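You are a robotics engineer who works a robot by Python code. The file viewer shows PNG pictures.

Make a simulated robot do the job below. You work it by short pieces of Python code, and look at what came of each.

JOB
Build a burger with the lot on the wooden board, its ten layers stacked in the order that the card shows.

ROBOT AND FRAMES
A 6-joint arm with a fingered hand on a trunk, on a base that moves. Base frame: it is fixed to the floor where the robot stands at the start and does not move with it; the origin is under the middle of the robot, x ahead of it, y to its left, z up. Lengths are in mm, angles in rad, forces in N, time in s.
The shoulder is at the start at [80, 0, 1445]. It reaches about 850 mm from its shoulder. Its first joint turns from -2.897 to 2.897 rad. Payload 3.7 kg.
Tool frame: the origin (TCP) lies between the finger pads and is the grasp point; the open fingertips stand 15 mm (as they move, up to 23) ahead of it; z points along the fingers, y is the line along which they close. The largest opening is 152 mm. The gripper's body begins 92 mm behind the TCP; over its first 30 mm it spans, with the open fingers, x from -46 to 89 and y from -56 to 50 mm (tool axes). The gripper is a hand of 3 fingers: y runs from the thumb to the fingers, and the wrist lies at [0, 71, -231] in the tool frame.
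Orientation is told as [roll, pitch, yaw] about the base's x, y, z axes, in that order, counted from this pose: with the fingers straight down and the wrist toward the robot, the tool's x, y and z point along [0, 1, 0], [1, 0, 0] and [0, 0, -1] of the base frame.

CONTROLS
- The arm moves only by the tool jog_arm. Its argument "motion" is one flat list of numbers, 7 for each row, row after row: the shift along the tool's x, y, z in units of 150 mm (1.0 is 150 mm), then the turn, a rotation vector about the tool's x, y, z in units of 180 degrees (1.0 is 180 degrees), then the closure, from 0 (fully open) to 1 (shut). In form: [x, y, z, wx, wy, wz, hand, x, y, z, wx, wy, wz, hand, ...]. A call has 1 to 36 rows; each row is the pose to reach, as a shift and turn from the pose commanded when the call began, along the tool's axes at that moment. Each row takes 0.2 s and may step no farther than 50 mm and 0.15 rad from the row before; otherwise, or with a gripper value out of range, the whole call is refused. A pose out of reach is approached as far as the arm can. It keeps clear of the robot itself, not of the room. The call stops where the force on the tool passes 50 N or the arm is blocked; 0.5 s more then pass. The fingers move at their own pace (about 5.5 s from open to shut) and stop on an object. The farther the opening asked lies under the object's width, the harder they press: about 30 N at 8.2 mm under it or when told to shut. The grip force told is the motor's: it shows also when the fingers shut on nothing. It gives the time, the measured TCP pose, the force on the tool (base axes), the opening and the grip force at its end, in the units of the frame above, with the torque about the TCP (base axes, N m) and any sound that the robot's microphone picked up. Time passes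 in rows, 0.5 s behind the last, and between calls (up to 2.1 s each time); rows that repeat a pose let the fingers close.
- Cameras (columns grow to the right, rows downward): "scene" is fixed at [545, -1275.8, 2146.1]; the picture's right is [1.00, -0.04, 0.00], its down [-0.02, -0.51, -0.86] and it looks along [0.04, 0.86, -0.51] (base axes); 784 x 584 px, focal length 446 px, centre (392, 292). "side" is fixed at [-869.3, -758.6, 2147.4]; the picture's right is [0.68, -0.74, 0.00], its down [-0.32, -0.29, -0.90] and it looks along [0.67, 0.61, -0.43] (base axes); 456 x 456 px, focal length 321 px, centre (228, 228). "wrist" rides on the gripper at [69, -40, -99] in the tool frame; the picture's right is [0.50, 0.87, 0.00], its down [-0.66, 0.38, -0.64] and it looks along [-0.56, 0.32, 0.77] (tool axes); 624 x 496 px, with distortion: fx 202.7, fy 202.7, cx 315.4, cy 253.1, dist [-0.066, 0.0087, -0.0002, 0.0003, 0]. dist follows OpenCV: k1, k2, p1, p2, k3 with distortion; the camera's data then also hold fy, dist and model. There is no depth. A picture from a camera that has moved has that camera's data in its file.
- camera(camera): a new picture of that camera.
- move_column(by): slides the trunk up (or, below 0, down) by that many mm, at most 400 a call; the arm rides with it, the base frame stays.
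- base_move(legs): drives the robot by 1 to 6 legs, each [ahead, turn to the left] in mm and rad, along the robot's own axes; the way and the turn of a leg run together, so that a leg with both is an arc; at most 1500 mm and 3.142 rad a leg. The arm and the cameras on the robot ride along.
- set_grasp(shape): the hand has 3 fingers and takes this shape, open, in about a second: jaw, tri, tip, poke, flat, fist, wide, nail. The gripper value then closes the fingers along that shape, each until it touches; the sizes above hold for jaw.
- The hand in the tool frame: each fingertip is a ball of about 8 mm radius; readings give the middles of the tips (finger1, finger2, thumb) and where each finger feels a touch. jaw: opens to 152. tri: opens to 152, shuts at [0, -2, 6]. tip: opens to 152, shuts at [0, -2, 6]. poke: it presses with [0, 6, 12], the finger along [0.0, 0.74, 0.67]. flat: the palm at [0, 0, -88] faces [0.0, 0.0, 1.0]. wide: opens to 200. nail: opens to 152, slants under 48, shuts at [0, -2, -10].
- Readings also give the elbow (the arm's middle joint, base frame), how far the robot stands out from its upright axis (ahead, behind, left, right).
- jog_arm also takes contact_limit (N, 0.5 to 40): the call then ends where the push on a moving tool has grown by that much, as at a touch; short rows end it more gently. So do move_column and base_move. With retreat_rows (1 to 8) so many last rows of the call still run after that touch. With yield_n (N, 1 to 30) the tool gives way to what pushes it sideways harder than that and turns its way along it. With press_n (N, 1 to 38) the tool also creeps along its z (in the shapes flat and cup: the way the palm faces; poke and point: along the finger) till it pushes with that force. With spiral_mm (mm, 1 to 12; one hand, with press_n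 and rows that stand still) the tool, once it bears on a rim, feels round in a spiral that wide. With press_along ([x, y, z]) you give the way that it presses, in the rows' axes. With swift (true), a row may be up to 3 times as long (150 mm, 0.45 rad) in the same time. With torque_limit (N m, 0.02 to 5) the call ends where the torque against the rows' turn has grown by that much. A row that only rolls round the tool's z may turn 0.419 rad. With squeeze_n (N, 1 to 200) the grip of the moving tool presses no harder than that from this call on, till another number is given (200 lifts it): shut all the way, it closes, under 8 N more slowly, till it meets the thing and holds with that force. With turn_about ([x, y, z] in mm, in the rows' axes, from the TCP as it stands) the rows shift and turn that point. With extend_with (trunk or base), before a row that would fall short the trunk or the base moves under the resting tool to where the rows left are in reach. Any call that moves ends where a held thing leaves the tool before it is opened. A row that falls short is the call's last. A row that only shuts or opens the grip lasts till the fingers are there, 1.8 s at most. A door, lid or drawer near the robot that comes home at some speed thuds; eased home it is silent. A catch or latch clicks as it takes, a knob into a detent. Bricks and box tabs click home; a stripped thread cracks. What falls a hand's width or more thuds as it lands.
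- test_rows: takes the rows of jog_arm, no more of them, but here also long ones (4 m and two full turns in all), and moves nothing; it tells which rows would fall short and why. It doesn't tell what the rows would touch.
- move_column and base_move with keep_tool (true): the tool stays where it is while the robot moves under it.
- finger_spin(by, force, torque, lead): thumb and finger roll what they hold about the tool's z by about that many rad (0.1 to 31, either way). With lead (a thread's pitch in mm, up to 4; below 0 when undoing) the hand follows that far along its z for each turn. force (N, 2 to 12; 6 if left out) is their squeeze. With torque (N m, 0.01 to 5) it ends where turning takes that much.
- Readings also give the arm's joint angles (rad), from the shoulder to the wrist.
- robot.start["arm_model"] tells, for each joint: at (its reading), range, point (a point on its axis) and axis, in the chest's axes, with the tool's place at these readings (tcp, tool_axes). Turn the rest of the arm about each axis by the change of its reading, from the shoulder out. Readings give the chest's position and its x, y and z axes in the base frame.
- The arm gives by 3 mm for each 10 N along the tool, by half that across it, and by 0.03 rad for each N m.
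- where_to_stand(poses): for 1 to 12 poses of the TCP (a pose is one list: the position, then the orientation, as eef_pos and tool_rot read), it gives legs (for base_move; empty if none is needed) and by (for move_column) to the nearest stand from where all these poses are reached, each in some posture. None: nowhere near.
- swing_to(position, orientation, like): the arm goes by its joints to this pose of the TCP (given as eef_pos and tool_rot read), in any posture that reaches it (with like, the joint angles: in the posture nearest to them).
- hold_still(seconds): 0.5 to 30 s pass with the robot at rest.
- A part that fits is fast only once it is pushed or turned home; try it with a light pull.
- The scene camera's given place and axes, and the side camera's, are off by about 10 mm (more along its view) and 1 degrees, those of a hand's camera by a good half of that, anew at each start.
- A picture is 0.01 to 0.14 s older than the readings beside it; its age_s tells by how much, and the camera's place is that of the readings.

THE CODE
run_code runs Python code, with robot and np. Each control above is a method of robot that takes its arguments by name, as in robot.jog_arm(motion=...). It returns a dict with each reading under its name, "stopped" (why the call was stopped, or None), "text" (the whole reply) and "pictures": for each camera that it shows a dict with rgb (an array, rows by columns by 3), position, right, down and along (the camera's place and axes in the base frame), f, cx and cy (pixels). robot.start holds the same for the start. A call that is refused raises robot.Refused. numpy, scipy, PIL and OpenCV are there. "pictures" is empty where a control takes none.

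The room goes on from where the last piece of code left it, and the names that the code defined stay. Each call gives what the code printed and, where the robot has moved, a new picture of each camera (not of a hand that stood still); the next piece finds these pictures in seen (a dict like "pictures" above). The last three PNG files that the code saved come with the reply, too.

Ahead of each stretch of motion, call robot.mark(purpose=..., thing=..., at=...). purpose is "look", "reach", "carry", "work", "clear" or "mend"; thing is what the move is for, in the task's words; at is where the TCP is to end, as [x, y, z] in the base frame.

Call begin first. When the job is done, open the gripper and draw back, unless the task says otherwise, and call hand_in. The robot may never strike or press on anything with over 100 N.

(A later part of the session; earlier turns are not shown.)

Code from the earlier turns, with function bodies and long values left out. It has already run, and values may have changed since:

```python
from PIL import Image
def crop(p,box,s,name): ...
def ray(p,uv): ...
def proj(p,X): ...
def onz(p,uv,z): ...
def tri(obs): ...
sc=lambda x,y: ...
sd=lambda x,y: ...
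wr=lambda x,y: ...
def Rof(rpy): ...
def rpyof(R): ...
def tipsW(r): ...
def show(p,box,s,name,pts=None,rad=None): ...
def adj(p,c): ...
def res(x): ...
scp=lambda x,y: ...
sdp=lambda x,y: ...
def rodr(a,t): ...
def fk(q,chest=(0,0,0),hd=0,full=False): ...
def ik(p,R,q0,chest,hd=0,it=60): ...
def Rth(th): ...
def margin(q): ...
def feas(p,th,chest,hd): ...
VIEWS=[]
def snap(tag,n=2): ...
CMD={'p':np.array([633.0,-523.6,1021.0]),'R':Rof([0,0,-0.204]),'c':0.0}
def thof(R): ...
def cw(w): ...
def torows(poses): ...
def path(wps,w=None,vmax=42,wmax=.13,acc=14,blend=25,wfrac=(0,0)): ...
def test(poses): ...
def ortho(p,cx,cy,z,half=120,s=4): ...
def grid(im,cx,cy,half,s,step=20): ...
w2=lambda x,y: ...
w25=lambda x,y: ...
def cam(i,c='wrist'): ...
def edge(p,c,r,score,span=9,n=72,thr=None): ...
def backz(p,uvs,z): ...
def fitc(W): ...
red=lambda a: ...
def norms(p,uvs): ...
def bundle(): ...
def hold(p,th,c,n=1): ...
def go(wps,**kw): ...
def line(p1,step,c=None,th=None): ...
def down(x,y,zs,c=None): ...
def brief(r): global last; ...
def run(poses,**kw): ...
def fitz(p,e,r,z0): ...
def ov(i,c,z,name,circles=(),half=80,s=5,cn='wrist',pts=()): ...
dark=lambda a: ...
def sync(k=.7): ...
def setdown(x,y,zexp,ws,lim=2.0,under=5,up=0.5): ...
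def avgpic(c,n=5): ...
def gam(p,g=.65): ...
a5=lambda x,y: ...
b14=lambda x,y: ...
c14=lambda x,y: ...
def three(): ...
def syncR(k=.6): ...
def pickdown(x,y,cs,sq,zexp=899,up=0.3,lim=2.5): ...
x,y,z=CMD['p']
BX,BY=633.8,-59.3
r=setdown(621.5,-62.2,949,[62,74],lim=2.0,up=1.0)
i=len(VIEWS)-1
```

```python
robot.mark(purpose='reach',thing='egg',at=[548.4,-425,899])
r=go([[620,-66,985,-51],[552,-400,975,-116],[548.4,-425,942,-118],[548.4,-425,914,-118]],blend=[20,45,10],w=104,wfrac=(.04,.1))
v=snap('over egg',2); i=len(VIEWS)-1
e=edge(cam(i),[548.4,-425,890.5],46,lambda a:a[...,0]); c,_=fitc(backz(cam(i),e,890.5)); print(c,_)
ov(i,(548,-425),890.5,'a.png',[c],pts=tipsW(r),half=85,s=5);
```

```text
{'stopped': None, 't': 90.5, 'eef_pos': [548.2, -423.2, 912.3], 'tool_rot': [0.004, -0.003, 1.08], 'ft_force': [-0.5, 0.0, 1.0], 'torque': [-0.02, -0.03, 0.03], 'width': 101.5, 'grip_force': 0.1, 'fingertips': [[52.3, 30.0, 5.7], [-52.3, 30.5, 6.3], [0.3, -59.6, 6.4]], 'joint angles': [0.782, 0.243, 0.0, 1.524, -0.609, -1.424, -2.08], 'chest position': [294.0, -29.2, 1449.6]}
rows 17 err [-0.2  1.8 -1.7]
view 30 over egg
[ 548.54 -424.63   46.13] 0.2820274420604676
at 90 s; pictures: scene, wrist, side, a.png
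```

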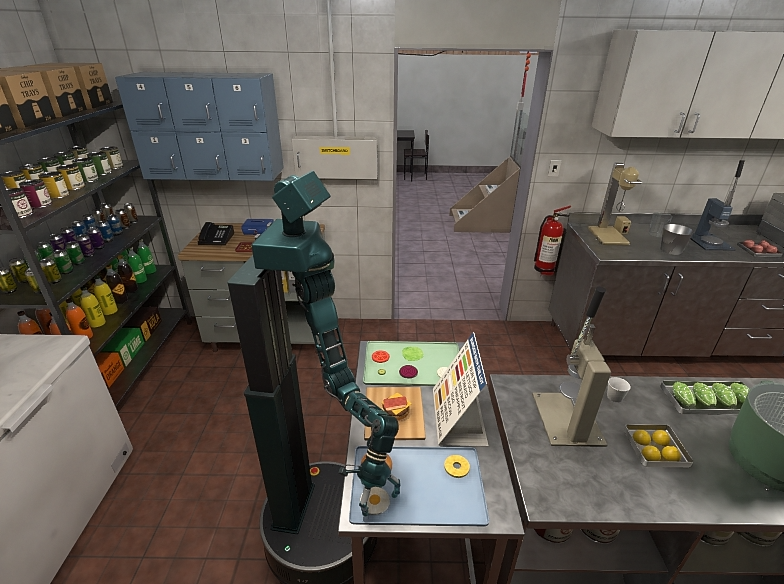

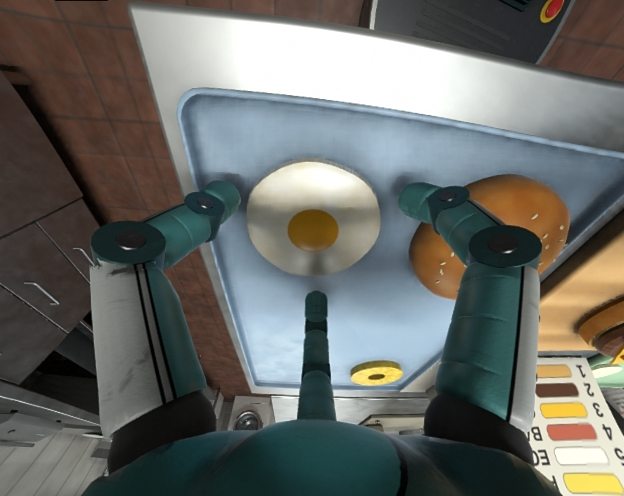

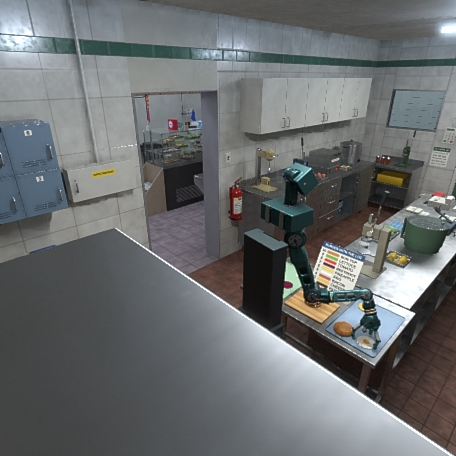

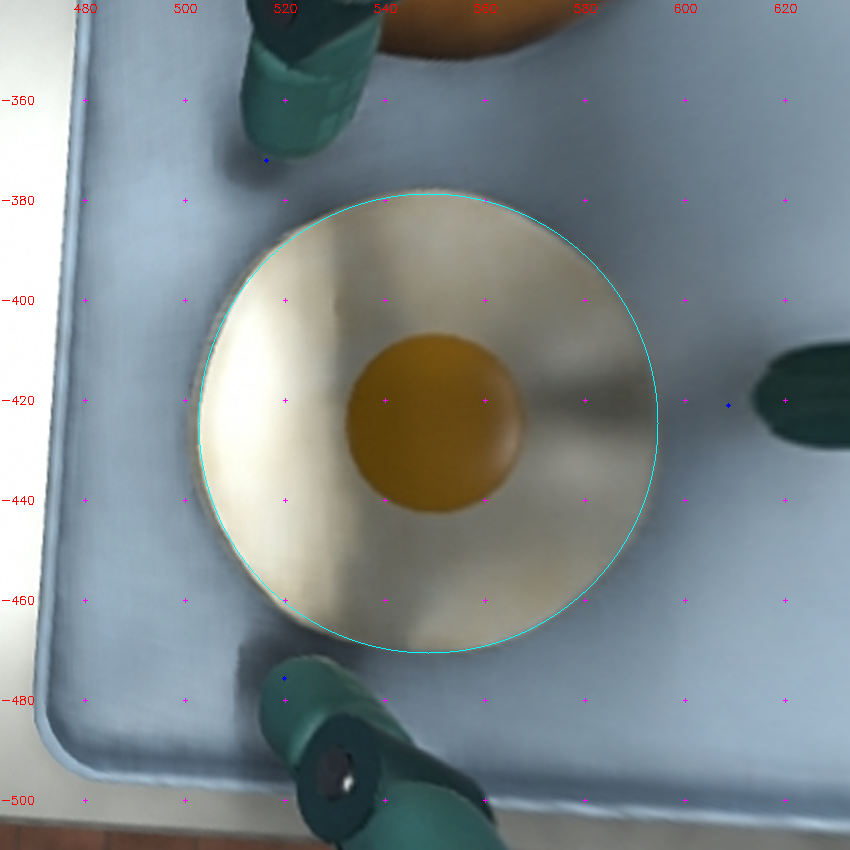

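```python
r=pickdown(548.5,-424.8,[cw(90),cw(72),cw(72)],3.5,up=-0.3)
v=snap('grip egg',1); i=len(VIEWS)-1
```

```text
{'stopped': None, 't': 93.8, 'eef_pos': [549.7, -425.5, 899.2], 'tool_rot': [0.002, -0.004, 1.079], 'ft_force': [0.3, 0.2, 3.4], 'torque': [0.09, -0.03, 0.01], 'width': 85.9, 'grip_force': 3.9, 'fingertips': [[43.0, 24.9, 6.3], [-45.1, 25.3, 5.1], [0.1, -50.8, 5.9]], 'touch': [[42.7, 22.4, 10.0], [-43.1, 23.6, 11.9], [0.5, -45.4, 7.2]], 'joint angles': [0.785, 0.244, 0.0, 1.47, -0.611, -1.381, -2.051], 'a touch in row 7; it went on from row 9': '', 'chest position': [293.8, -28.9, 1449.6]}
rows 11 err [ 1.2  -0.7   6.69]
view 31 grip egg
at 94 s; pictures: scene, wrist, side
```

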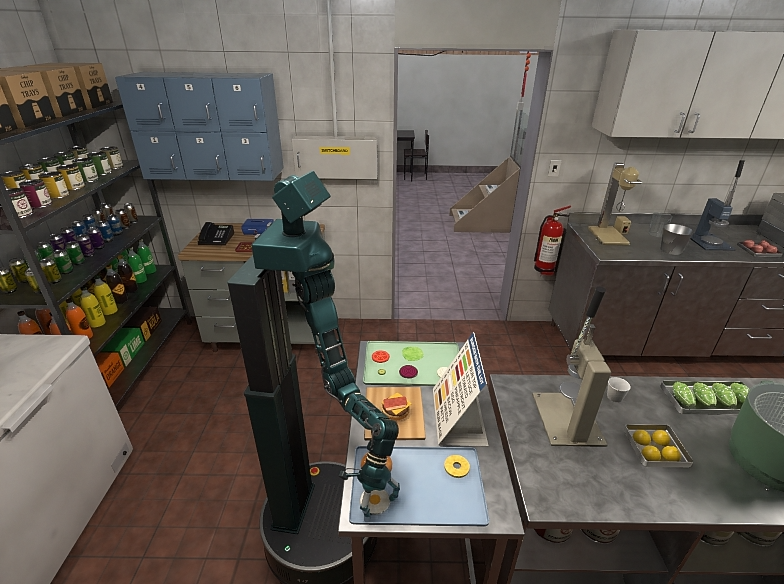

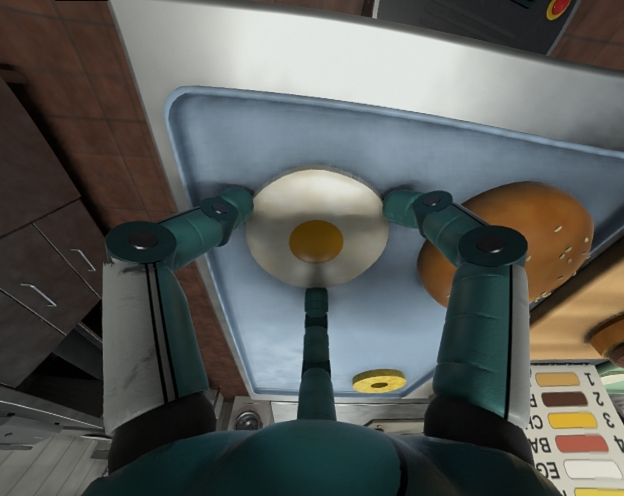

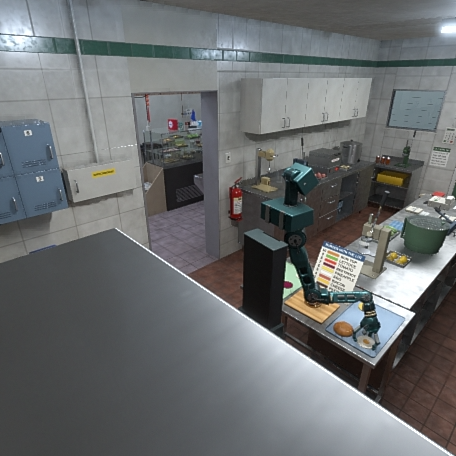

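```python
robot.mark(purpose='carry',thing='egg',at=[BX,BY,953])
x,y,z=CMD['p']
r=run(down(x,y,[z+3,z+9,z+18,z+26]))
v=snap('lift egg',1); i=len(VIEWS)-1
show(gam(cam(i)),(200,130,430,340),4,'a.png')
```

```text
{'stopped': None, 't': 95.0, 'eef_pos': [548.7, -425.9, 924.0], 'tool_rot': [0.004, -0.002, 1.079], 'ft_force': [0.4, -0.6, -0.7], 'torque': [0.0, 0.01, 0.0], 'width': 84.8, 'grip_force': 3.9, 'fingertips': [[43.6, 25.1, 6.1], [-44.3, 25.9, 6.0], [0.1, -50.8, 5.9]], 'touch': [[38.3, 21.4, 7.6], [-39.4, 20.2, 7.5], [0.2, -43.5, 8.1]], 'joint angles': [0.785, 0.251, 0.0, 1.555, -0.606, -1.454, -2.105], 'chest position': [294.2, -29.5, 1449.6]}
rows 4 err [-0.4  -0.75 -1.2 ]
view 32 lift egg
at 95 s; pictures: scene, wrist, side, a.png
```

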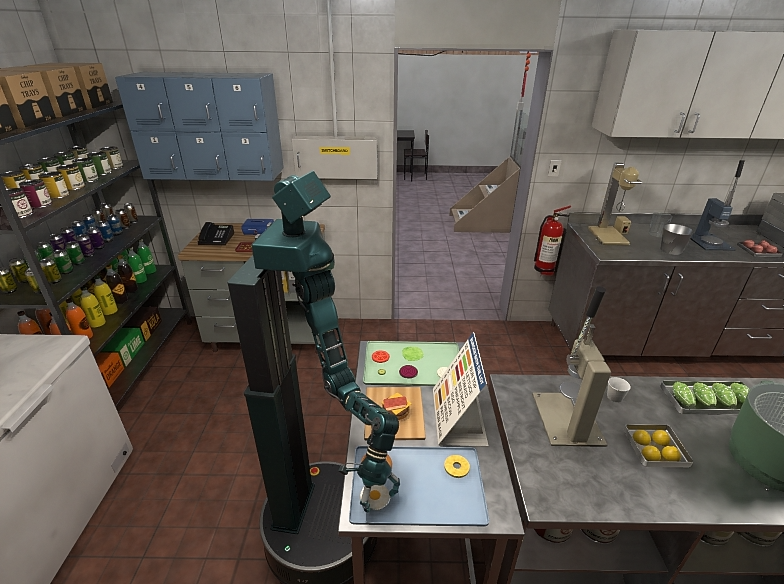

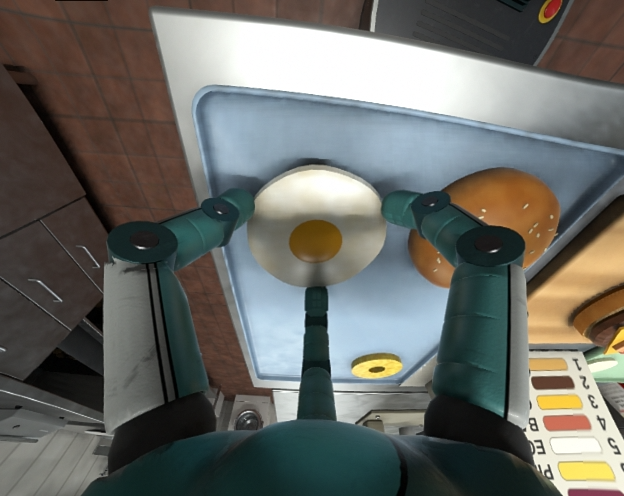

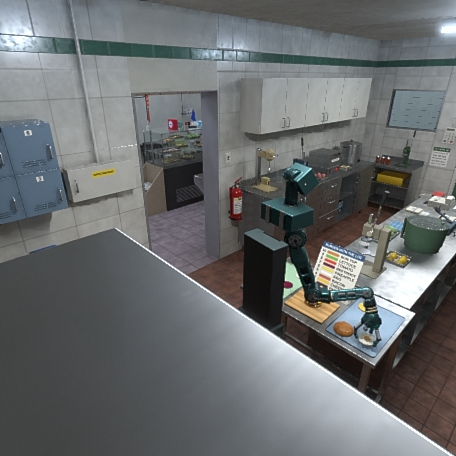

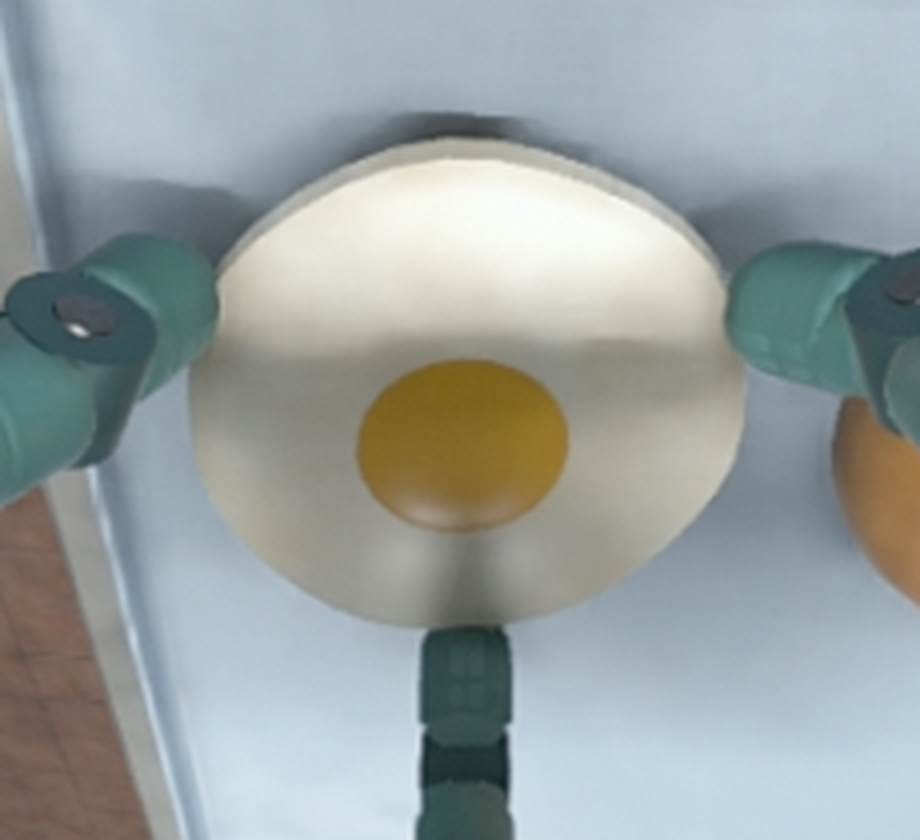

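```python
r=go([[552,-415,972,-115],[630,-76,978,-52],[BX,BY,963,-50]],blend=[30,14],vmax=36,acc=10)
v=snap('egg over stack',1); i=len(VIEWS)-1
z=r['eef_pos'][2]-8
e=edge(cam(i),[*r['eef_pos'][:2],z],46,lambda a:a[...,2],span=6); c,_=fitc(backz(cam(i),e,z)); print(c,_,'offset in hand',c[:2]-r['eef_pos'][:2])
ov(i,(BX,BY),z,'a.png',[c,(BX,BY,1)],pts=tipsW(r));
```

```text
{'stopped': None, 't': 99.1, 'eef_pos': [634.9, -58.5, 962.6], 'tool_rot': [0.0, 0.006, 2.266], 'ft_force': [0.1, -1.6, -0.8], 'torque': [0.02, 0.01, -0.01], 'width': 83.3, 'grip_force': 3.3, 'fingertips': [[43.3, 25.3, 6.0], [-44.3, 25.9, 6.0], [0.0, -49.9, 6.6]], 'touch': [[38.2, 20.2, 7.3], [-38.7, 20.9, 7.3], [0.0, -43.3, 6.8]], 'joint angles': [-0.394, -0.192, 0.0, 2.222, -0.602, -1.628, -2.236], 'chest position': [294.0, -29.1, 1449.6]}
rows 18 err [ 1.1  0.8 -0.4]
view 33 egg over stack
[633.62 -58.59  43.99] 0.4931451157723643 offset in hand [-1.28 -0.09]
at 99 s; pictures: scene, wrist, side, a.png
```

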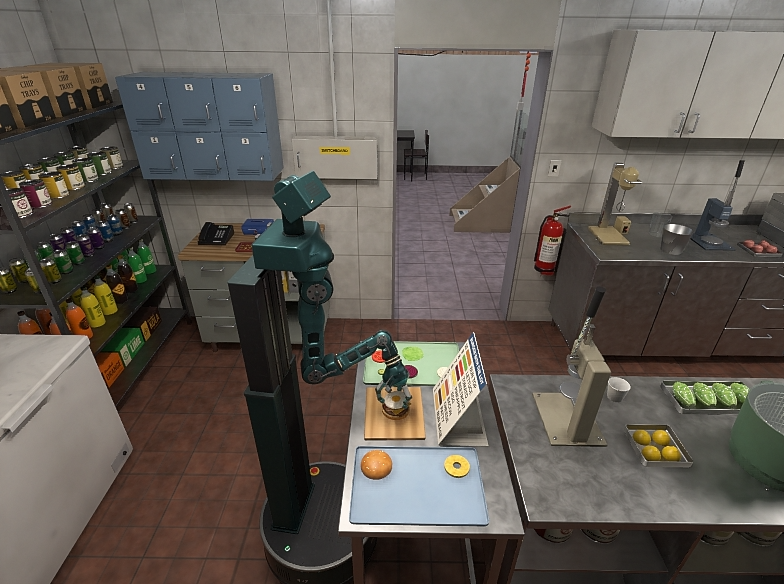

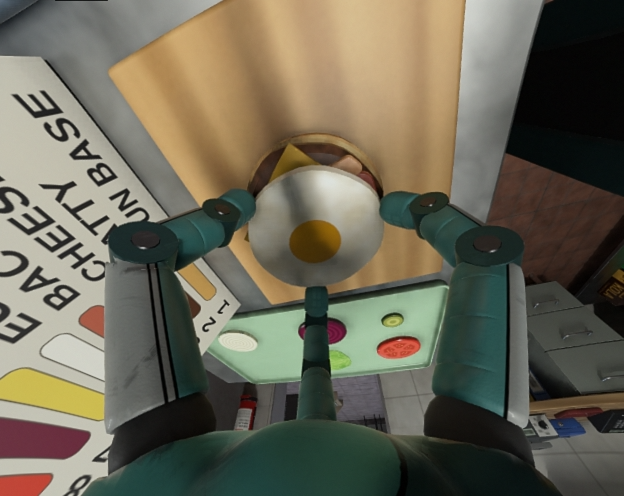

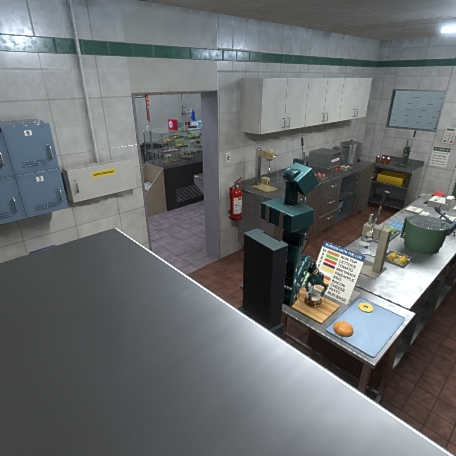

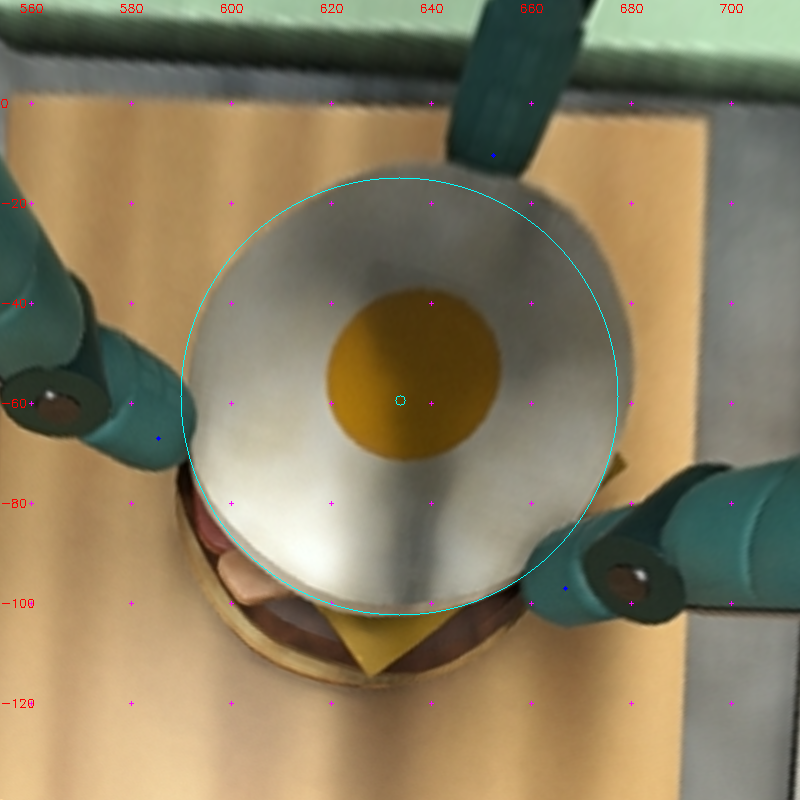

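```python
r=setdown(633,-60.7,952,[94,104],lim=2.2,up=0.7)
v=snap('egg released',1); i=len(VIEWS)-1
ov(i,(BX,BY),r['eef_pos'][2]-9,'a.png',[(BX,BY,46),(BX,BY,1)],pts=tipsW(r));
for th in (-45,-55,-65,-75):
    print(th,[round(float(feas([825.6,-312.7,z],th,(294,-29,1449.6),-.202)[1]),2) for z in (893,930,975)])
```

```text
{'stopped': None, 't': 102.3, 'eef_pos': [633.6, -61.7, 951.1], 'tool_rot': [0.0, 0.006, 2.264], 'ft_force': [-0.4, 0.2, -0.5], 'torque': [0.02, 0.0, 0.02], 'width': 101.4, 'grip_force': 0.0, 'fingertips': [[51.6, 30.6, 5.8], [-50.6, 30.1, 6.2], [-0.5, -60.0, 6.0]], 'joint angles': [-0.384, -0.206, 0.0, 2.194, -0.599, -1.588, -2.217], 'a touch in row 6; it went on from row 9': '', 'chest position': [294.0, -29.1, 1449.6]}
rows 10 err [ 0.6  -1.    4.18]
view 34 egg released
-45 [0.24, 0.2, 0.16]
-55 [0.49, 0.43, 0.37]
-65 [0.72, 0.64, 0.56]
-75 [0.82, 0.82, 0.67]
at 102 s; pictures: scene, wrist, side, a.png
```

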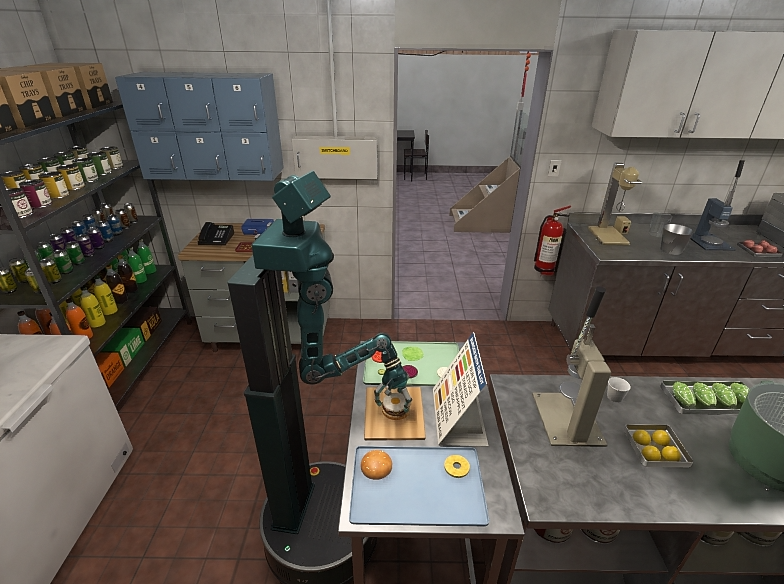

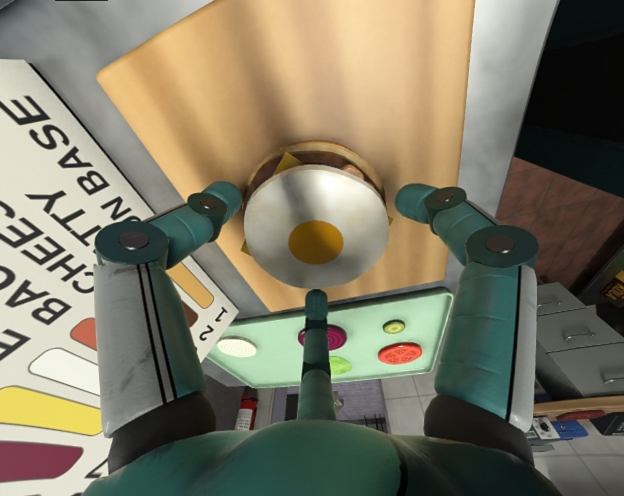

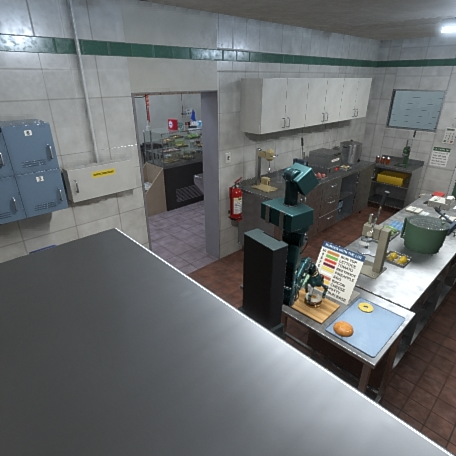

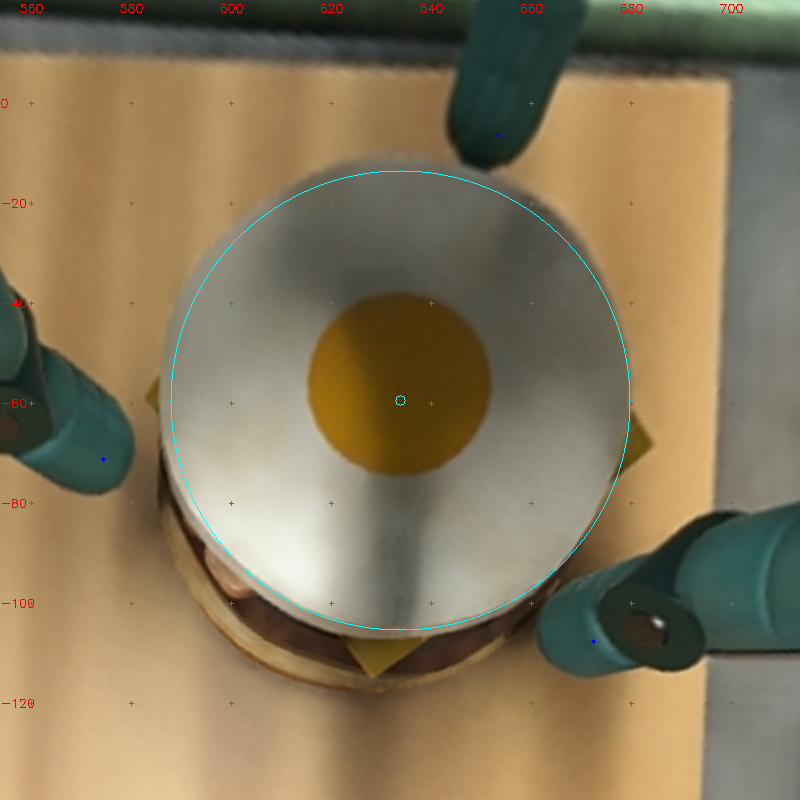

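```python
cA,cB,cC,cD=map(np.array,([777,-218,880.],[792,66,880.],[928,50,1174.],[914,-228,1174.]))
g=np.linspace(0,1,45); CARD=np.array([(1-b)*((1-a)*cA+a*cB)+b*((1-a)*cD+a*cC) for a in g for b in g])
from scipy.spatial import cKDTree; CT=cKDTree(CARD)
SPH=[((0,71,-231),55),((0,26,-177),48),((0,0,-125),55),((75,-43,-105),25)]
for a in (30,150,270):
    for rr,zz,ra in ((60,6,12),(74,-45,15),(55,-80,15)): SPH.append(((rr*np.cos(np.radians(a)),rr*np.sin(np.radians(a)),zz),ra))
def clearance(ps): return min((round(float(CT.query(p+R@np.array(s))[0]-ra),1),k,j) for k,(p,R,c) in enumerate(ps) for j,(s,ra) in enumerate(SPH))
W=[[634,-64,985,-51],[690,-325,975,-64],[822,-318,955,-68],[825.6,-312.7,935,-68],[825.6,-312.7,915,-68]]; B=[20,110,22,8]
cl=clearance(path(W,blend=B)); print(cl)
if cl[0]>12:
    robot.mark(purpose='reach',thing='pineapple',at=[825.6,-312.7,899])
    r=go(W,blend=B,w=98)
    v=snap('over pine',2); i=len(VIEWS)-1
    e=edge(cam(i),[825.6,-312.7,893.3],42,red); c,_=fitc(backz(cam(i),e,893.3)); print(c,_)
    ov(i,(825.6,-312.7),893.3,'a.png',[c],pts=tipsW(r),half=85,s=4);
```

```text
(23.3, 10, 8)
{'stopped': None, 't': 105.6, 'eef_pos': [825.5, -314.7, 920.6], 'tool_rot': [-0.005, -0.002, 1.954], 'ft_force': [0.0, 0.9, -0.4], 'torque': [-0.01, -0.02, -0.01], 'width': 98.3, 'grip_force': 0.1, 'fingertips': [[49.7, 28.8, 5.8], [-49.5, 28.8, 5.9], [-0.1, -57.0, 6.6]], 'joint angles': [0.244, 0.555, 0.0, 1.047, -0.506, -1.101, -2.283], 'chest position': [294.0, -29.1, 1449.6]}
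rows 14 err [-0.1 -2.   5.6]
view 35 over pine
[ 824.38 -311.33   42.05] 0.07570058267084434
at 106 s; pictures: scene, wrist, side, a.png
```

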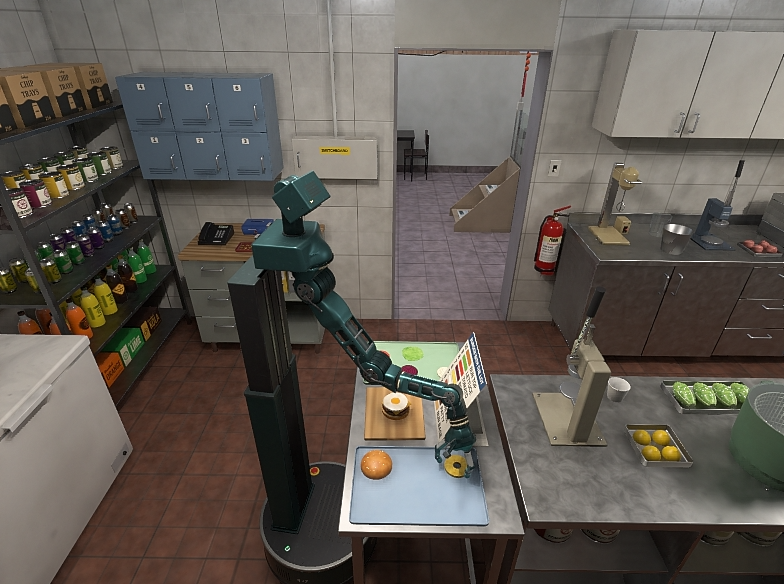

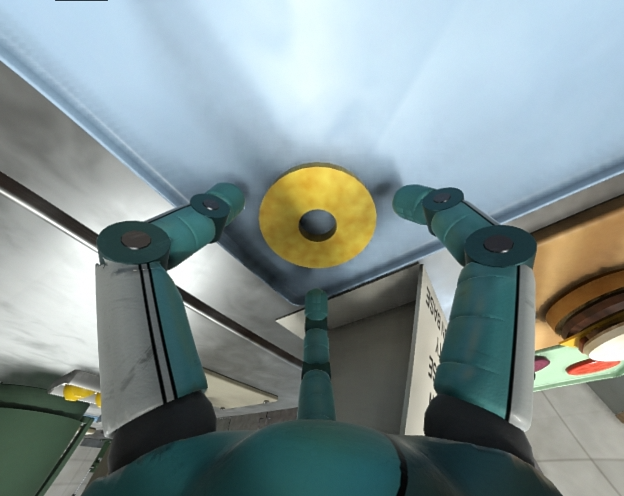

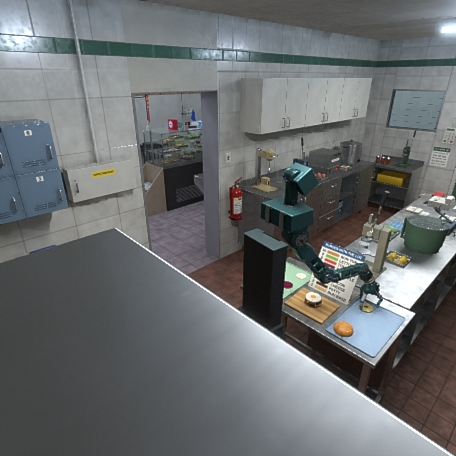

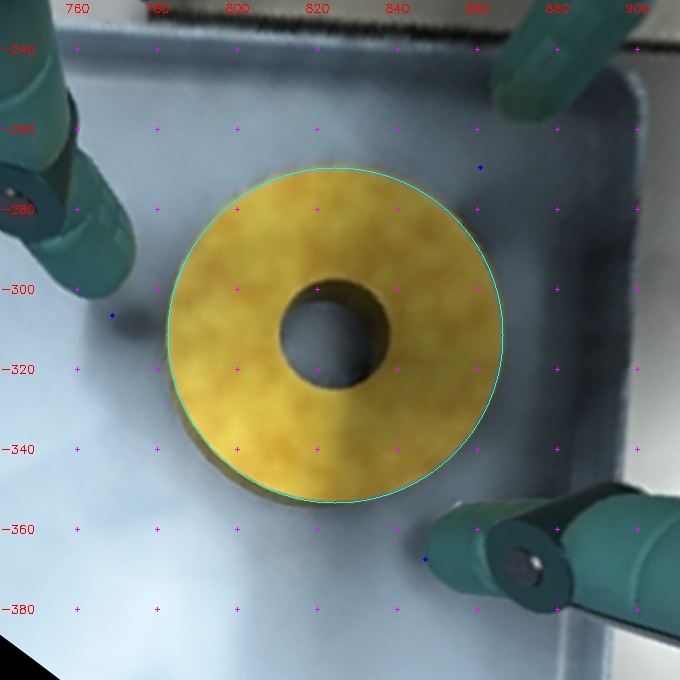

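```python
r=pickdown(824.8,-311.8,[cw(82),cw(62),cw(62)],4,up=0)
v=snap('grip pine',1); i=len(VIEWS)-1
```

```text
{'stopped': None, 't': 109.2, 'eef_pos': [824.0, -310.8, 898.9], 'tool_rot': [0.002, 0.0, 1.956], 'ft_force': [-0.2, -0.4, -0.3], 'torque': [0.04, -0.02, -0.03], 'width': 77.0, 'grip_force': 3.8, 'fingertips': [[38.6, 22.6, 5.8], [-40.0, 23.8, 5.8], [-0.7, -47.3, 6.7]], 'touch': [[33.4, 19.5, 6.1], [-35.6, 21.7, 6.6], [1.1, -40.5, 6.4]], 'joint angles': [0.236, 0.56, 0.0, 0.955, -0.536, -1.033, -2.229], 'a touch in row 9; it went on from row 12': '', 'chest position': [294.1, -29.2, 1449.6]}
rows 14 err [-0.8  1.   7.3]
view 36 grip pine
at 109 s; pictures: scene, wrist, side
```

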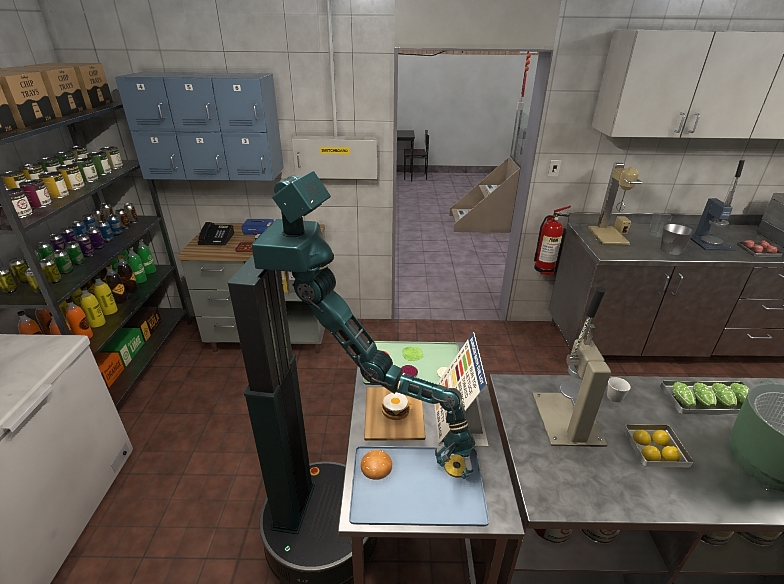

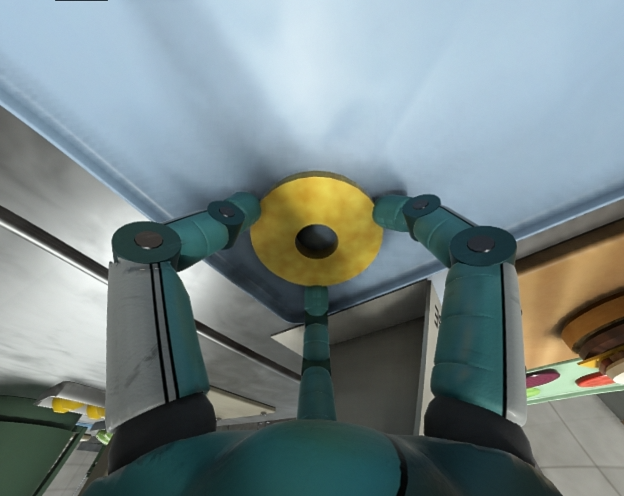

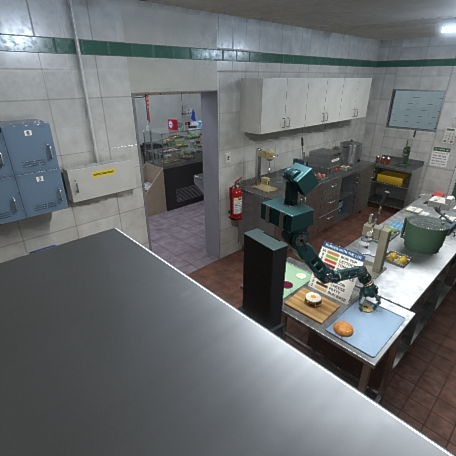

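```python
BX,BY=633.3,-59.6
W=[[822,-316,950,-68],[690,-322,982,-64],[636,-78,987,-51],[BX,BY,971,-50]]; B=[22,110,14]
cl=clearance(path(W,blend=B)); print(cl); assert cl[0]>12
robot.mark(purpose='carry',thing='pineapple',at=[BX,BY,960])
r=go(W,blend=B,vmax=36,acc=10)
v=snap('pine over stack',1); i=len(VIEWS)-1
yel=lambda a:(a[...,0]+a[...,1]-2*a[...,2])/(a.sum(-1)+30)
z=r['eef_pos'][2]-5.5
e=edge(cam(i),[*r['eef_pos'][:2],z],42,yel,span=5); c,_=fitc(backz(cam(i),e,z)); print(c,_,'offset in hand',c[:2]-r['eef_pos'][:2])
ov(i,(BX,BY),z,'a.png',[c,(BX,BY,1)],pts=tipsW(r));
```

```text
(23.2, 2, 8)
{'stopped': None, 't': 112.9, 'eef_pos': [631.7, -57.4, 971.3], 'tool_rot': [0.002, 0.001, 2.267], 'ft_force': [0.2, 0.0, -0.1], 'torque': [-0.01, -0.01, -0.02], 'width': 76.3, 'grip_force': 4.2, 'fingertips': [[38.6, 22.6, 5.8], [-40.0, 23.8, 5.8], [0.6, -46.4, 5.9]], 'touch': [[32.9, 18.4, 6.4], [-35.8, 21.9, 5.9], [1.2, -40.5, 7.0]], 'joint angles': [-0.398, -0.185, 0.0, 2.253, -0.604, -1.667, -2.257], 'chest position': [293.9, -29.1, 1449.6]}
rows 16 err [-1.6  2.2  0.3]
view 37 pine over stack
[629.98 -58.99  41.14] 0.4055245440821835 offset in hand [-1.72 -1.59]
at 113 s; pictures: scene, wrist, side, a.png
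```

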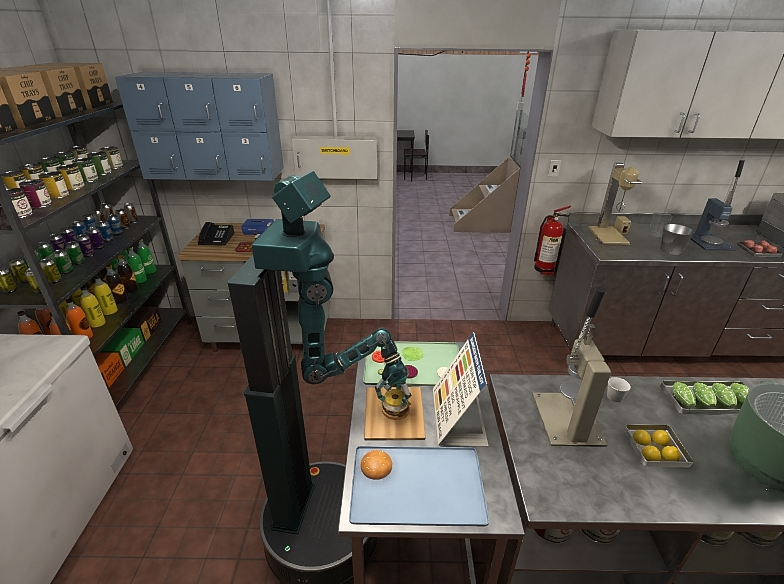

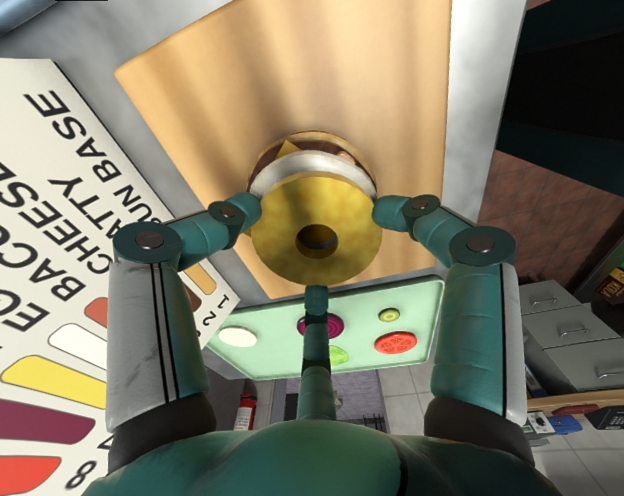

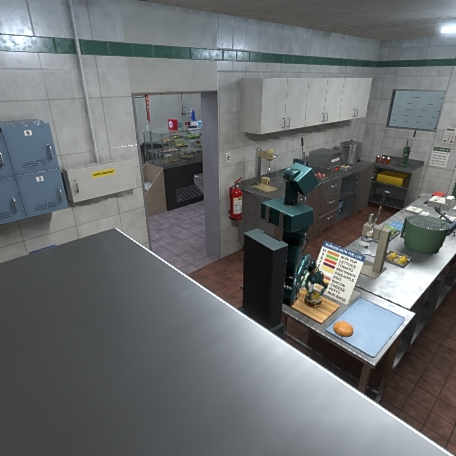

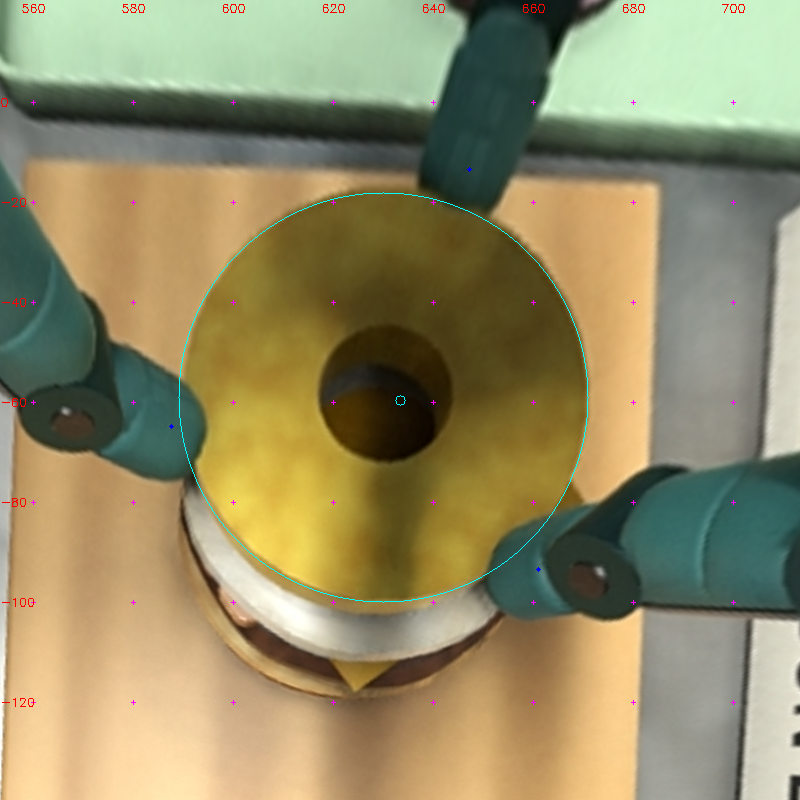

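```python
r=setdown(634.0,-58.8,959.5,[86,96],lim=2.2,up=1.0)
v=snap('pine released',1); i=len(VIEWS)-1
z=r['eef_pos'][2]-6.5
e=edge(cam(i),[BX,BY,z],42,yel,span=5); c,z=fitz(cam(i),e,42.05,z); print(c,z)
ov(i,(BX,BY),z,'a.png',[c,(BX,BY,1)],pts=tipsW(r));
pur=lambda a:-a[...,1]
for j,cn in [(0,'scene'),(15,'wrist'),(18,'wrist'),(22,'wrist')]:
    e=edge(cam(j,cn),[703,167,892],39,pur); print('beet',j,fitc(backz(cam(j,cn),e,890)))
```

```text
{'stopped': None, 't': 115.8, 'eef_pos': [634.9, -58.6, 964.0], 'tool_rot': [0.002, -0.001, 2.268], 'ft_force': [-1.0, -0.6, 0.5], 'torque': [0.01, 0.01, 0.0], 'width': 95.1, 'grip_force': 0.1, 'fingertips': [[48.3, 27.8, 6.7], [-48.6, 27.7, 6.5], [0.4, -55.6, 5.9]], 'joint angles': [-0.391, -0.185, 0.0, 2.224, -0.599, -1.635, -2.244], 'a touch in row 4; it went on from row 9': '', 'chest position': [294.0, -29.1, 1449.6]}
rows 10 err [0.9  0.2  9.79]
view 38 pine released
[633.14 -57.42  42.05] 956.4736455779283
beet 0 (array([702.93, 164.53,  40.82]), np.float64(0.6297145654032548))
beet 15 (array([697.1 , 167.66,  40.  ]), np.float64(0.7582152966289115))
beet 18 (array([702.82, 168.23,  43.02]), np.float64(1.4964256998791363))
beet 22 (array([701.82, 168.49,  39.91]), np.float64(0.7982437757129119))
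at 116 s; pictures: scene, wrist, side, a.png
```

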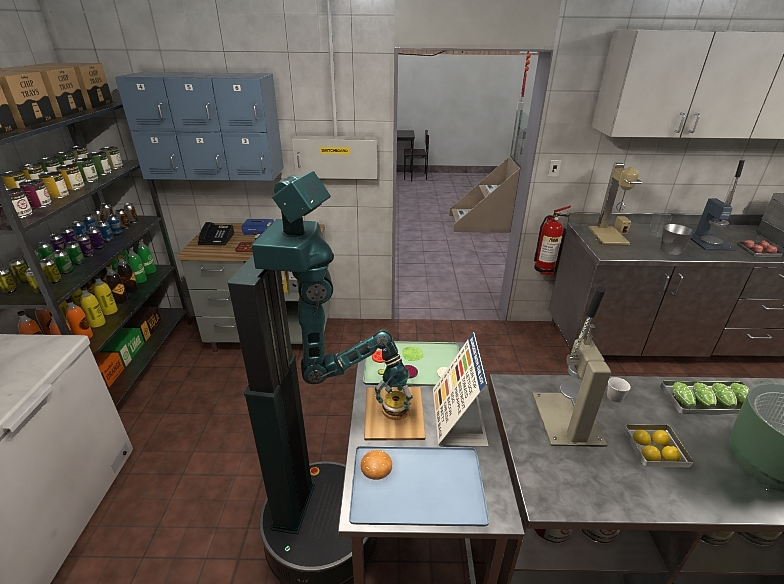

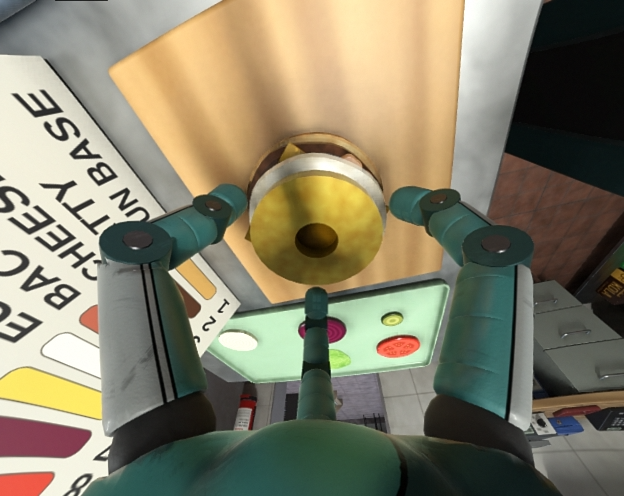

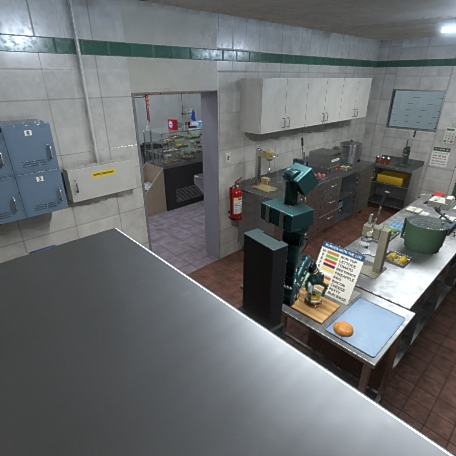

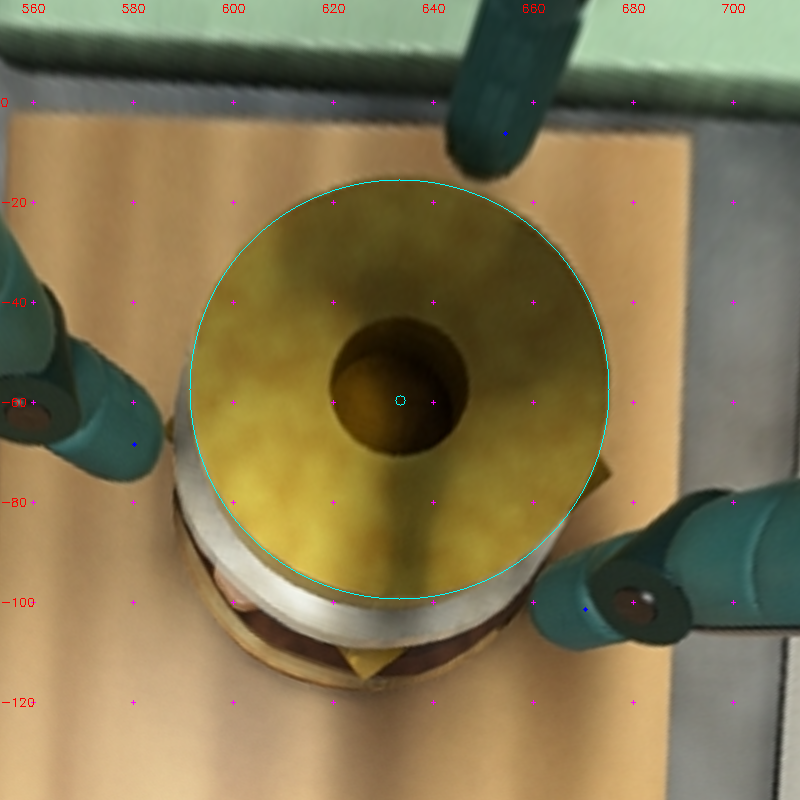

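```python
W=[[635,-56,994,-48],[698,152,980,-17],[702,167,945,-15],[702,167,914,-15]]; B=[20,45,10]
cl=clearance(path(W,blend=B)); print(cl); assert cl[0]>12
robot.mark(purpose='reach',thing='beetroot',at=[702,167,899])
r=go(W,blend=B,w=96)
v=snap('over beet',2); i=len(VIEWS)-1
e=edge(cam(i),[702,167,891],39,pur); c,_=fitc(backz(cam(i),e,891)); print(c,_)
ov(i,(702,167),891,'a.png',[c],pts=tipsW(r),half=85,s=4);
```

```text
(79.1, 7, 10)
{'stopped': None, 't': 118.7, 'eef_pos': [704.5, 165.1, 911.9], 'tool_rot': [0.002, -0.002, 2.877], 'ft_force': [0.0, 0.2, -0.6], 'torque': [-0.02, 0.0, 0.0], 'width': 95.5, 'grip_force': 0.2, 'fingertips': [[49.0, 28.1, 5.1], [-49.0, 28.4, 6.9], [0.4, -55.6, 5.9]], 'joint angles': [-0.918, 0.155, 0.0, 1.644, -0.574, -1.398, -2.178], 'chest position': [294.1, -29.0, 1449.6]}
rows 12 err [ 2.5 -1.9 -2.1]
view 39 over beet
[701.5  167.1   39.68] 0.6006846290036307
at 119 s; pictures: scene, wrist, side, a.png
```

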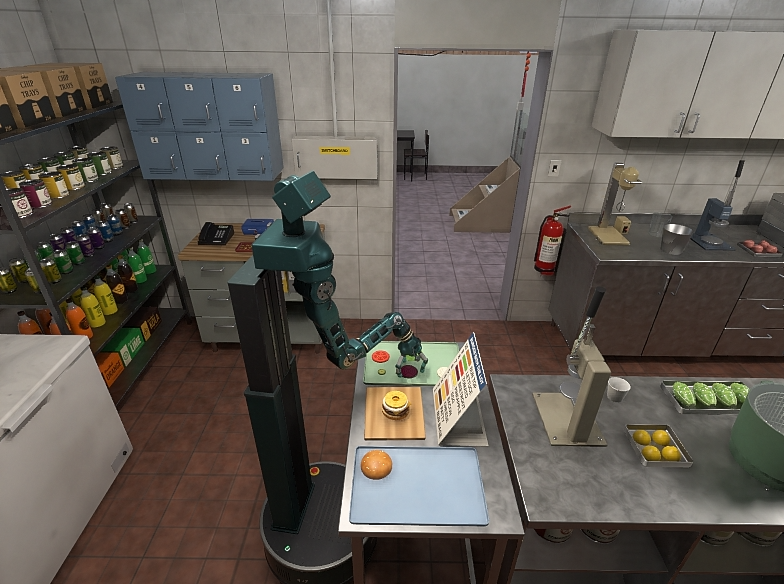

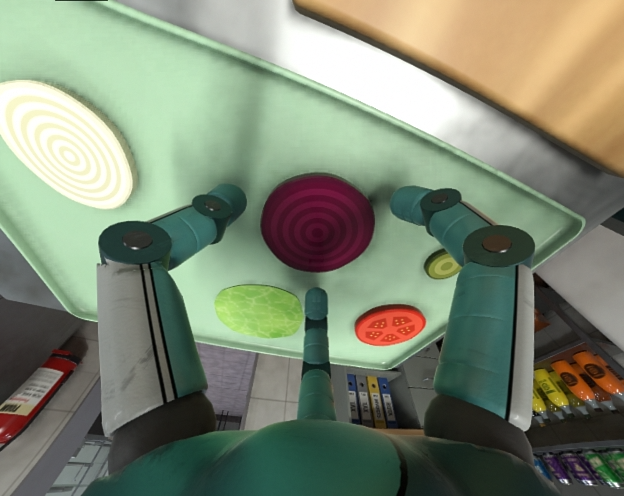

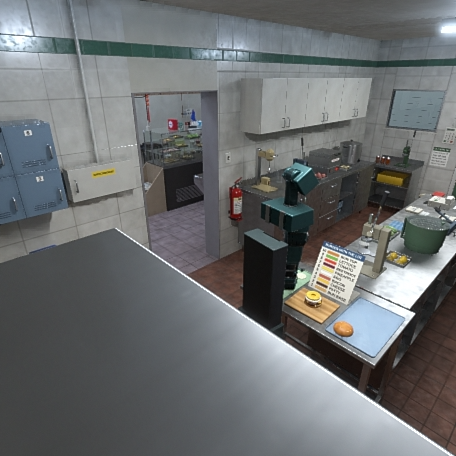

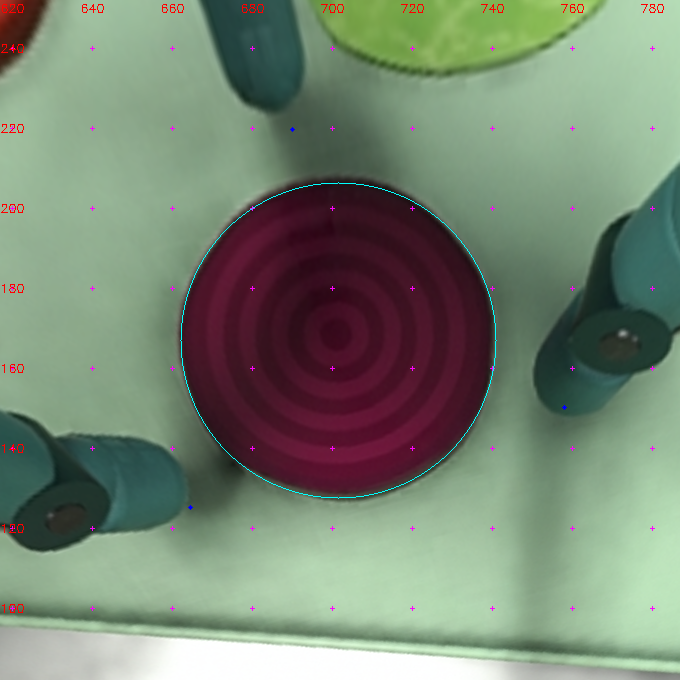

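```python
r=pickdown(701.3,167.3,[cw(77),cw(58),cw(58)],3.5,up=-0.2)
v=snap('grip beet',1); i=len(VIEWS)-1
```

```text
{'stopped': None, 't': 121.7, 'eef_pos': [701.9, 167.2, 900.2], 'tool_rot': [0.002, -0.002, 2.877], 'ft_force': [-0.3, 0.2, 1.0], 'torque': [-0.01, 0.04, -0.02], 'width': 73.9, 'grip_force': 3.7, 'fingertips': [[38.7, 21.6, 5.7], [-39.1, 22.6, 6.4], [0.1, -45.9, 5.4]], 'touch': [[32.5, 20.6, 9.1], [-34.0, 19.9, 9.2], [-0.9, -40.5, 8.9]], 'joint angles': [-0.929, 0.148, 0.0, 1.604, -0.583, -1.365, -2.143], 'a touch in row 6; it went on from row 9': '', 'chest position': [293.8, -29.2, 1449.6]}
rows 11 err [ 0.6  -0.1   7.87]
view 40 grip beet
at 122 s; pictures: scene, wrist, side
```

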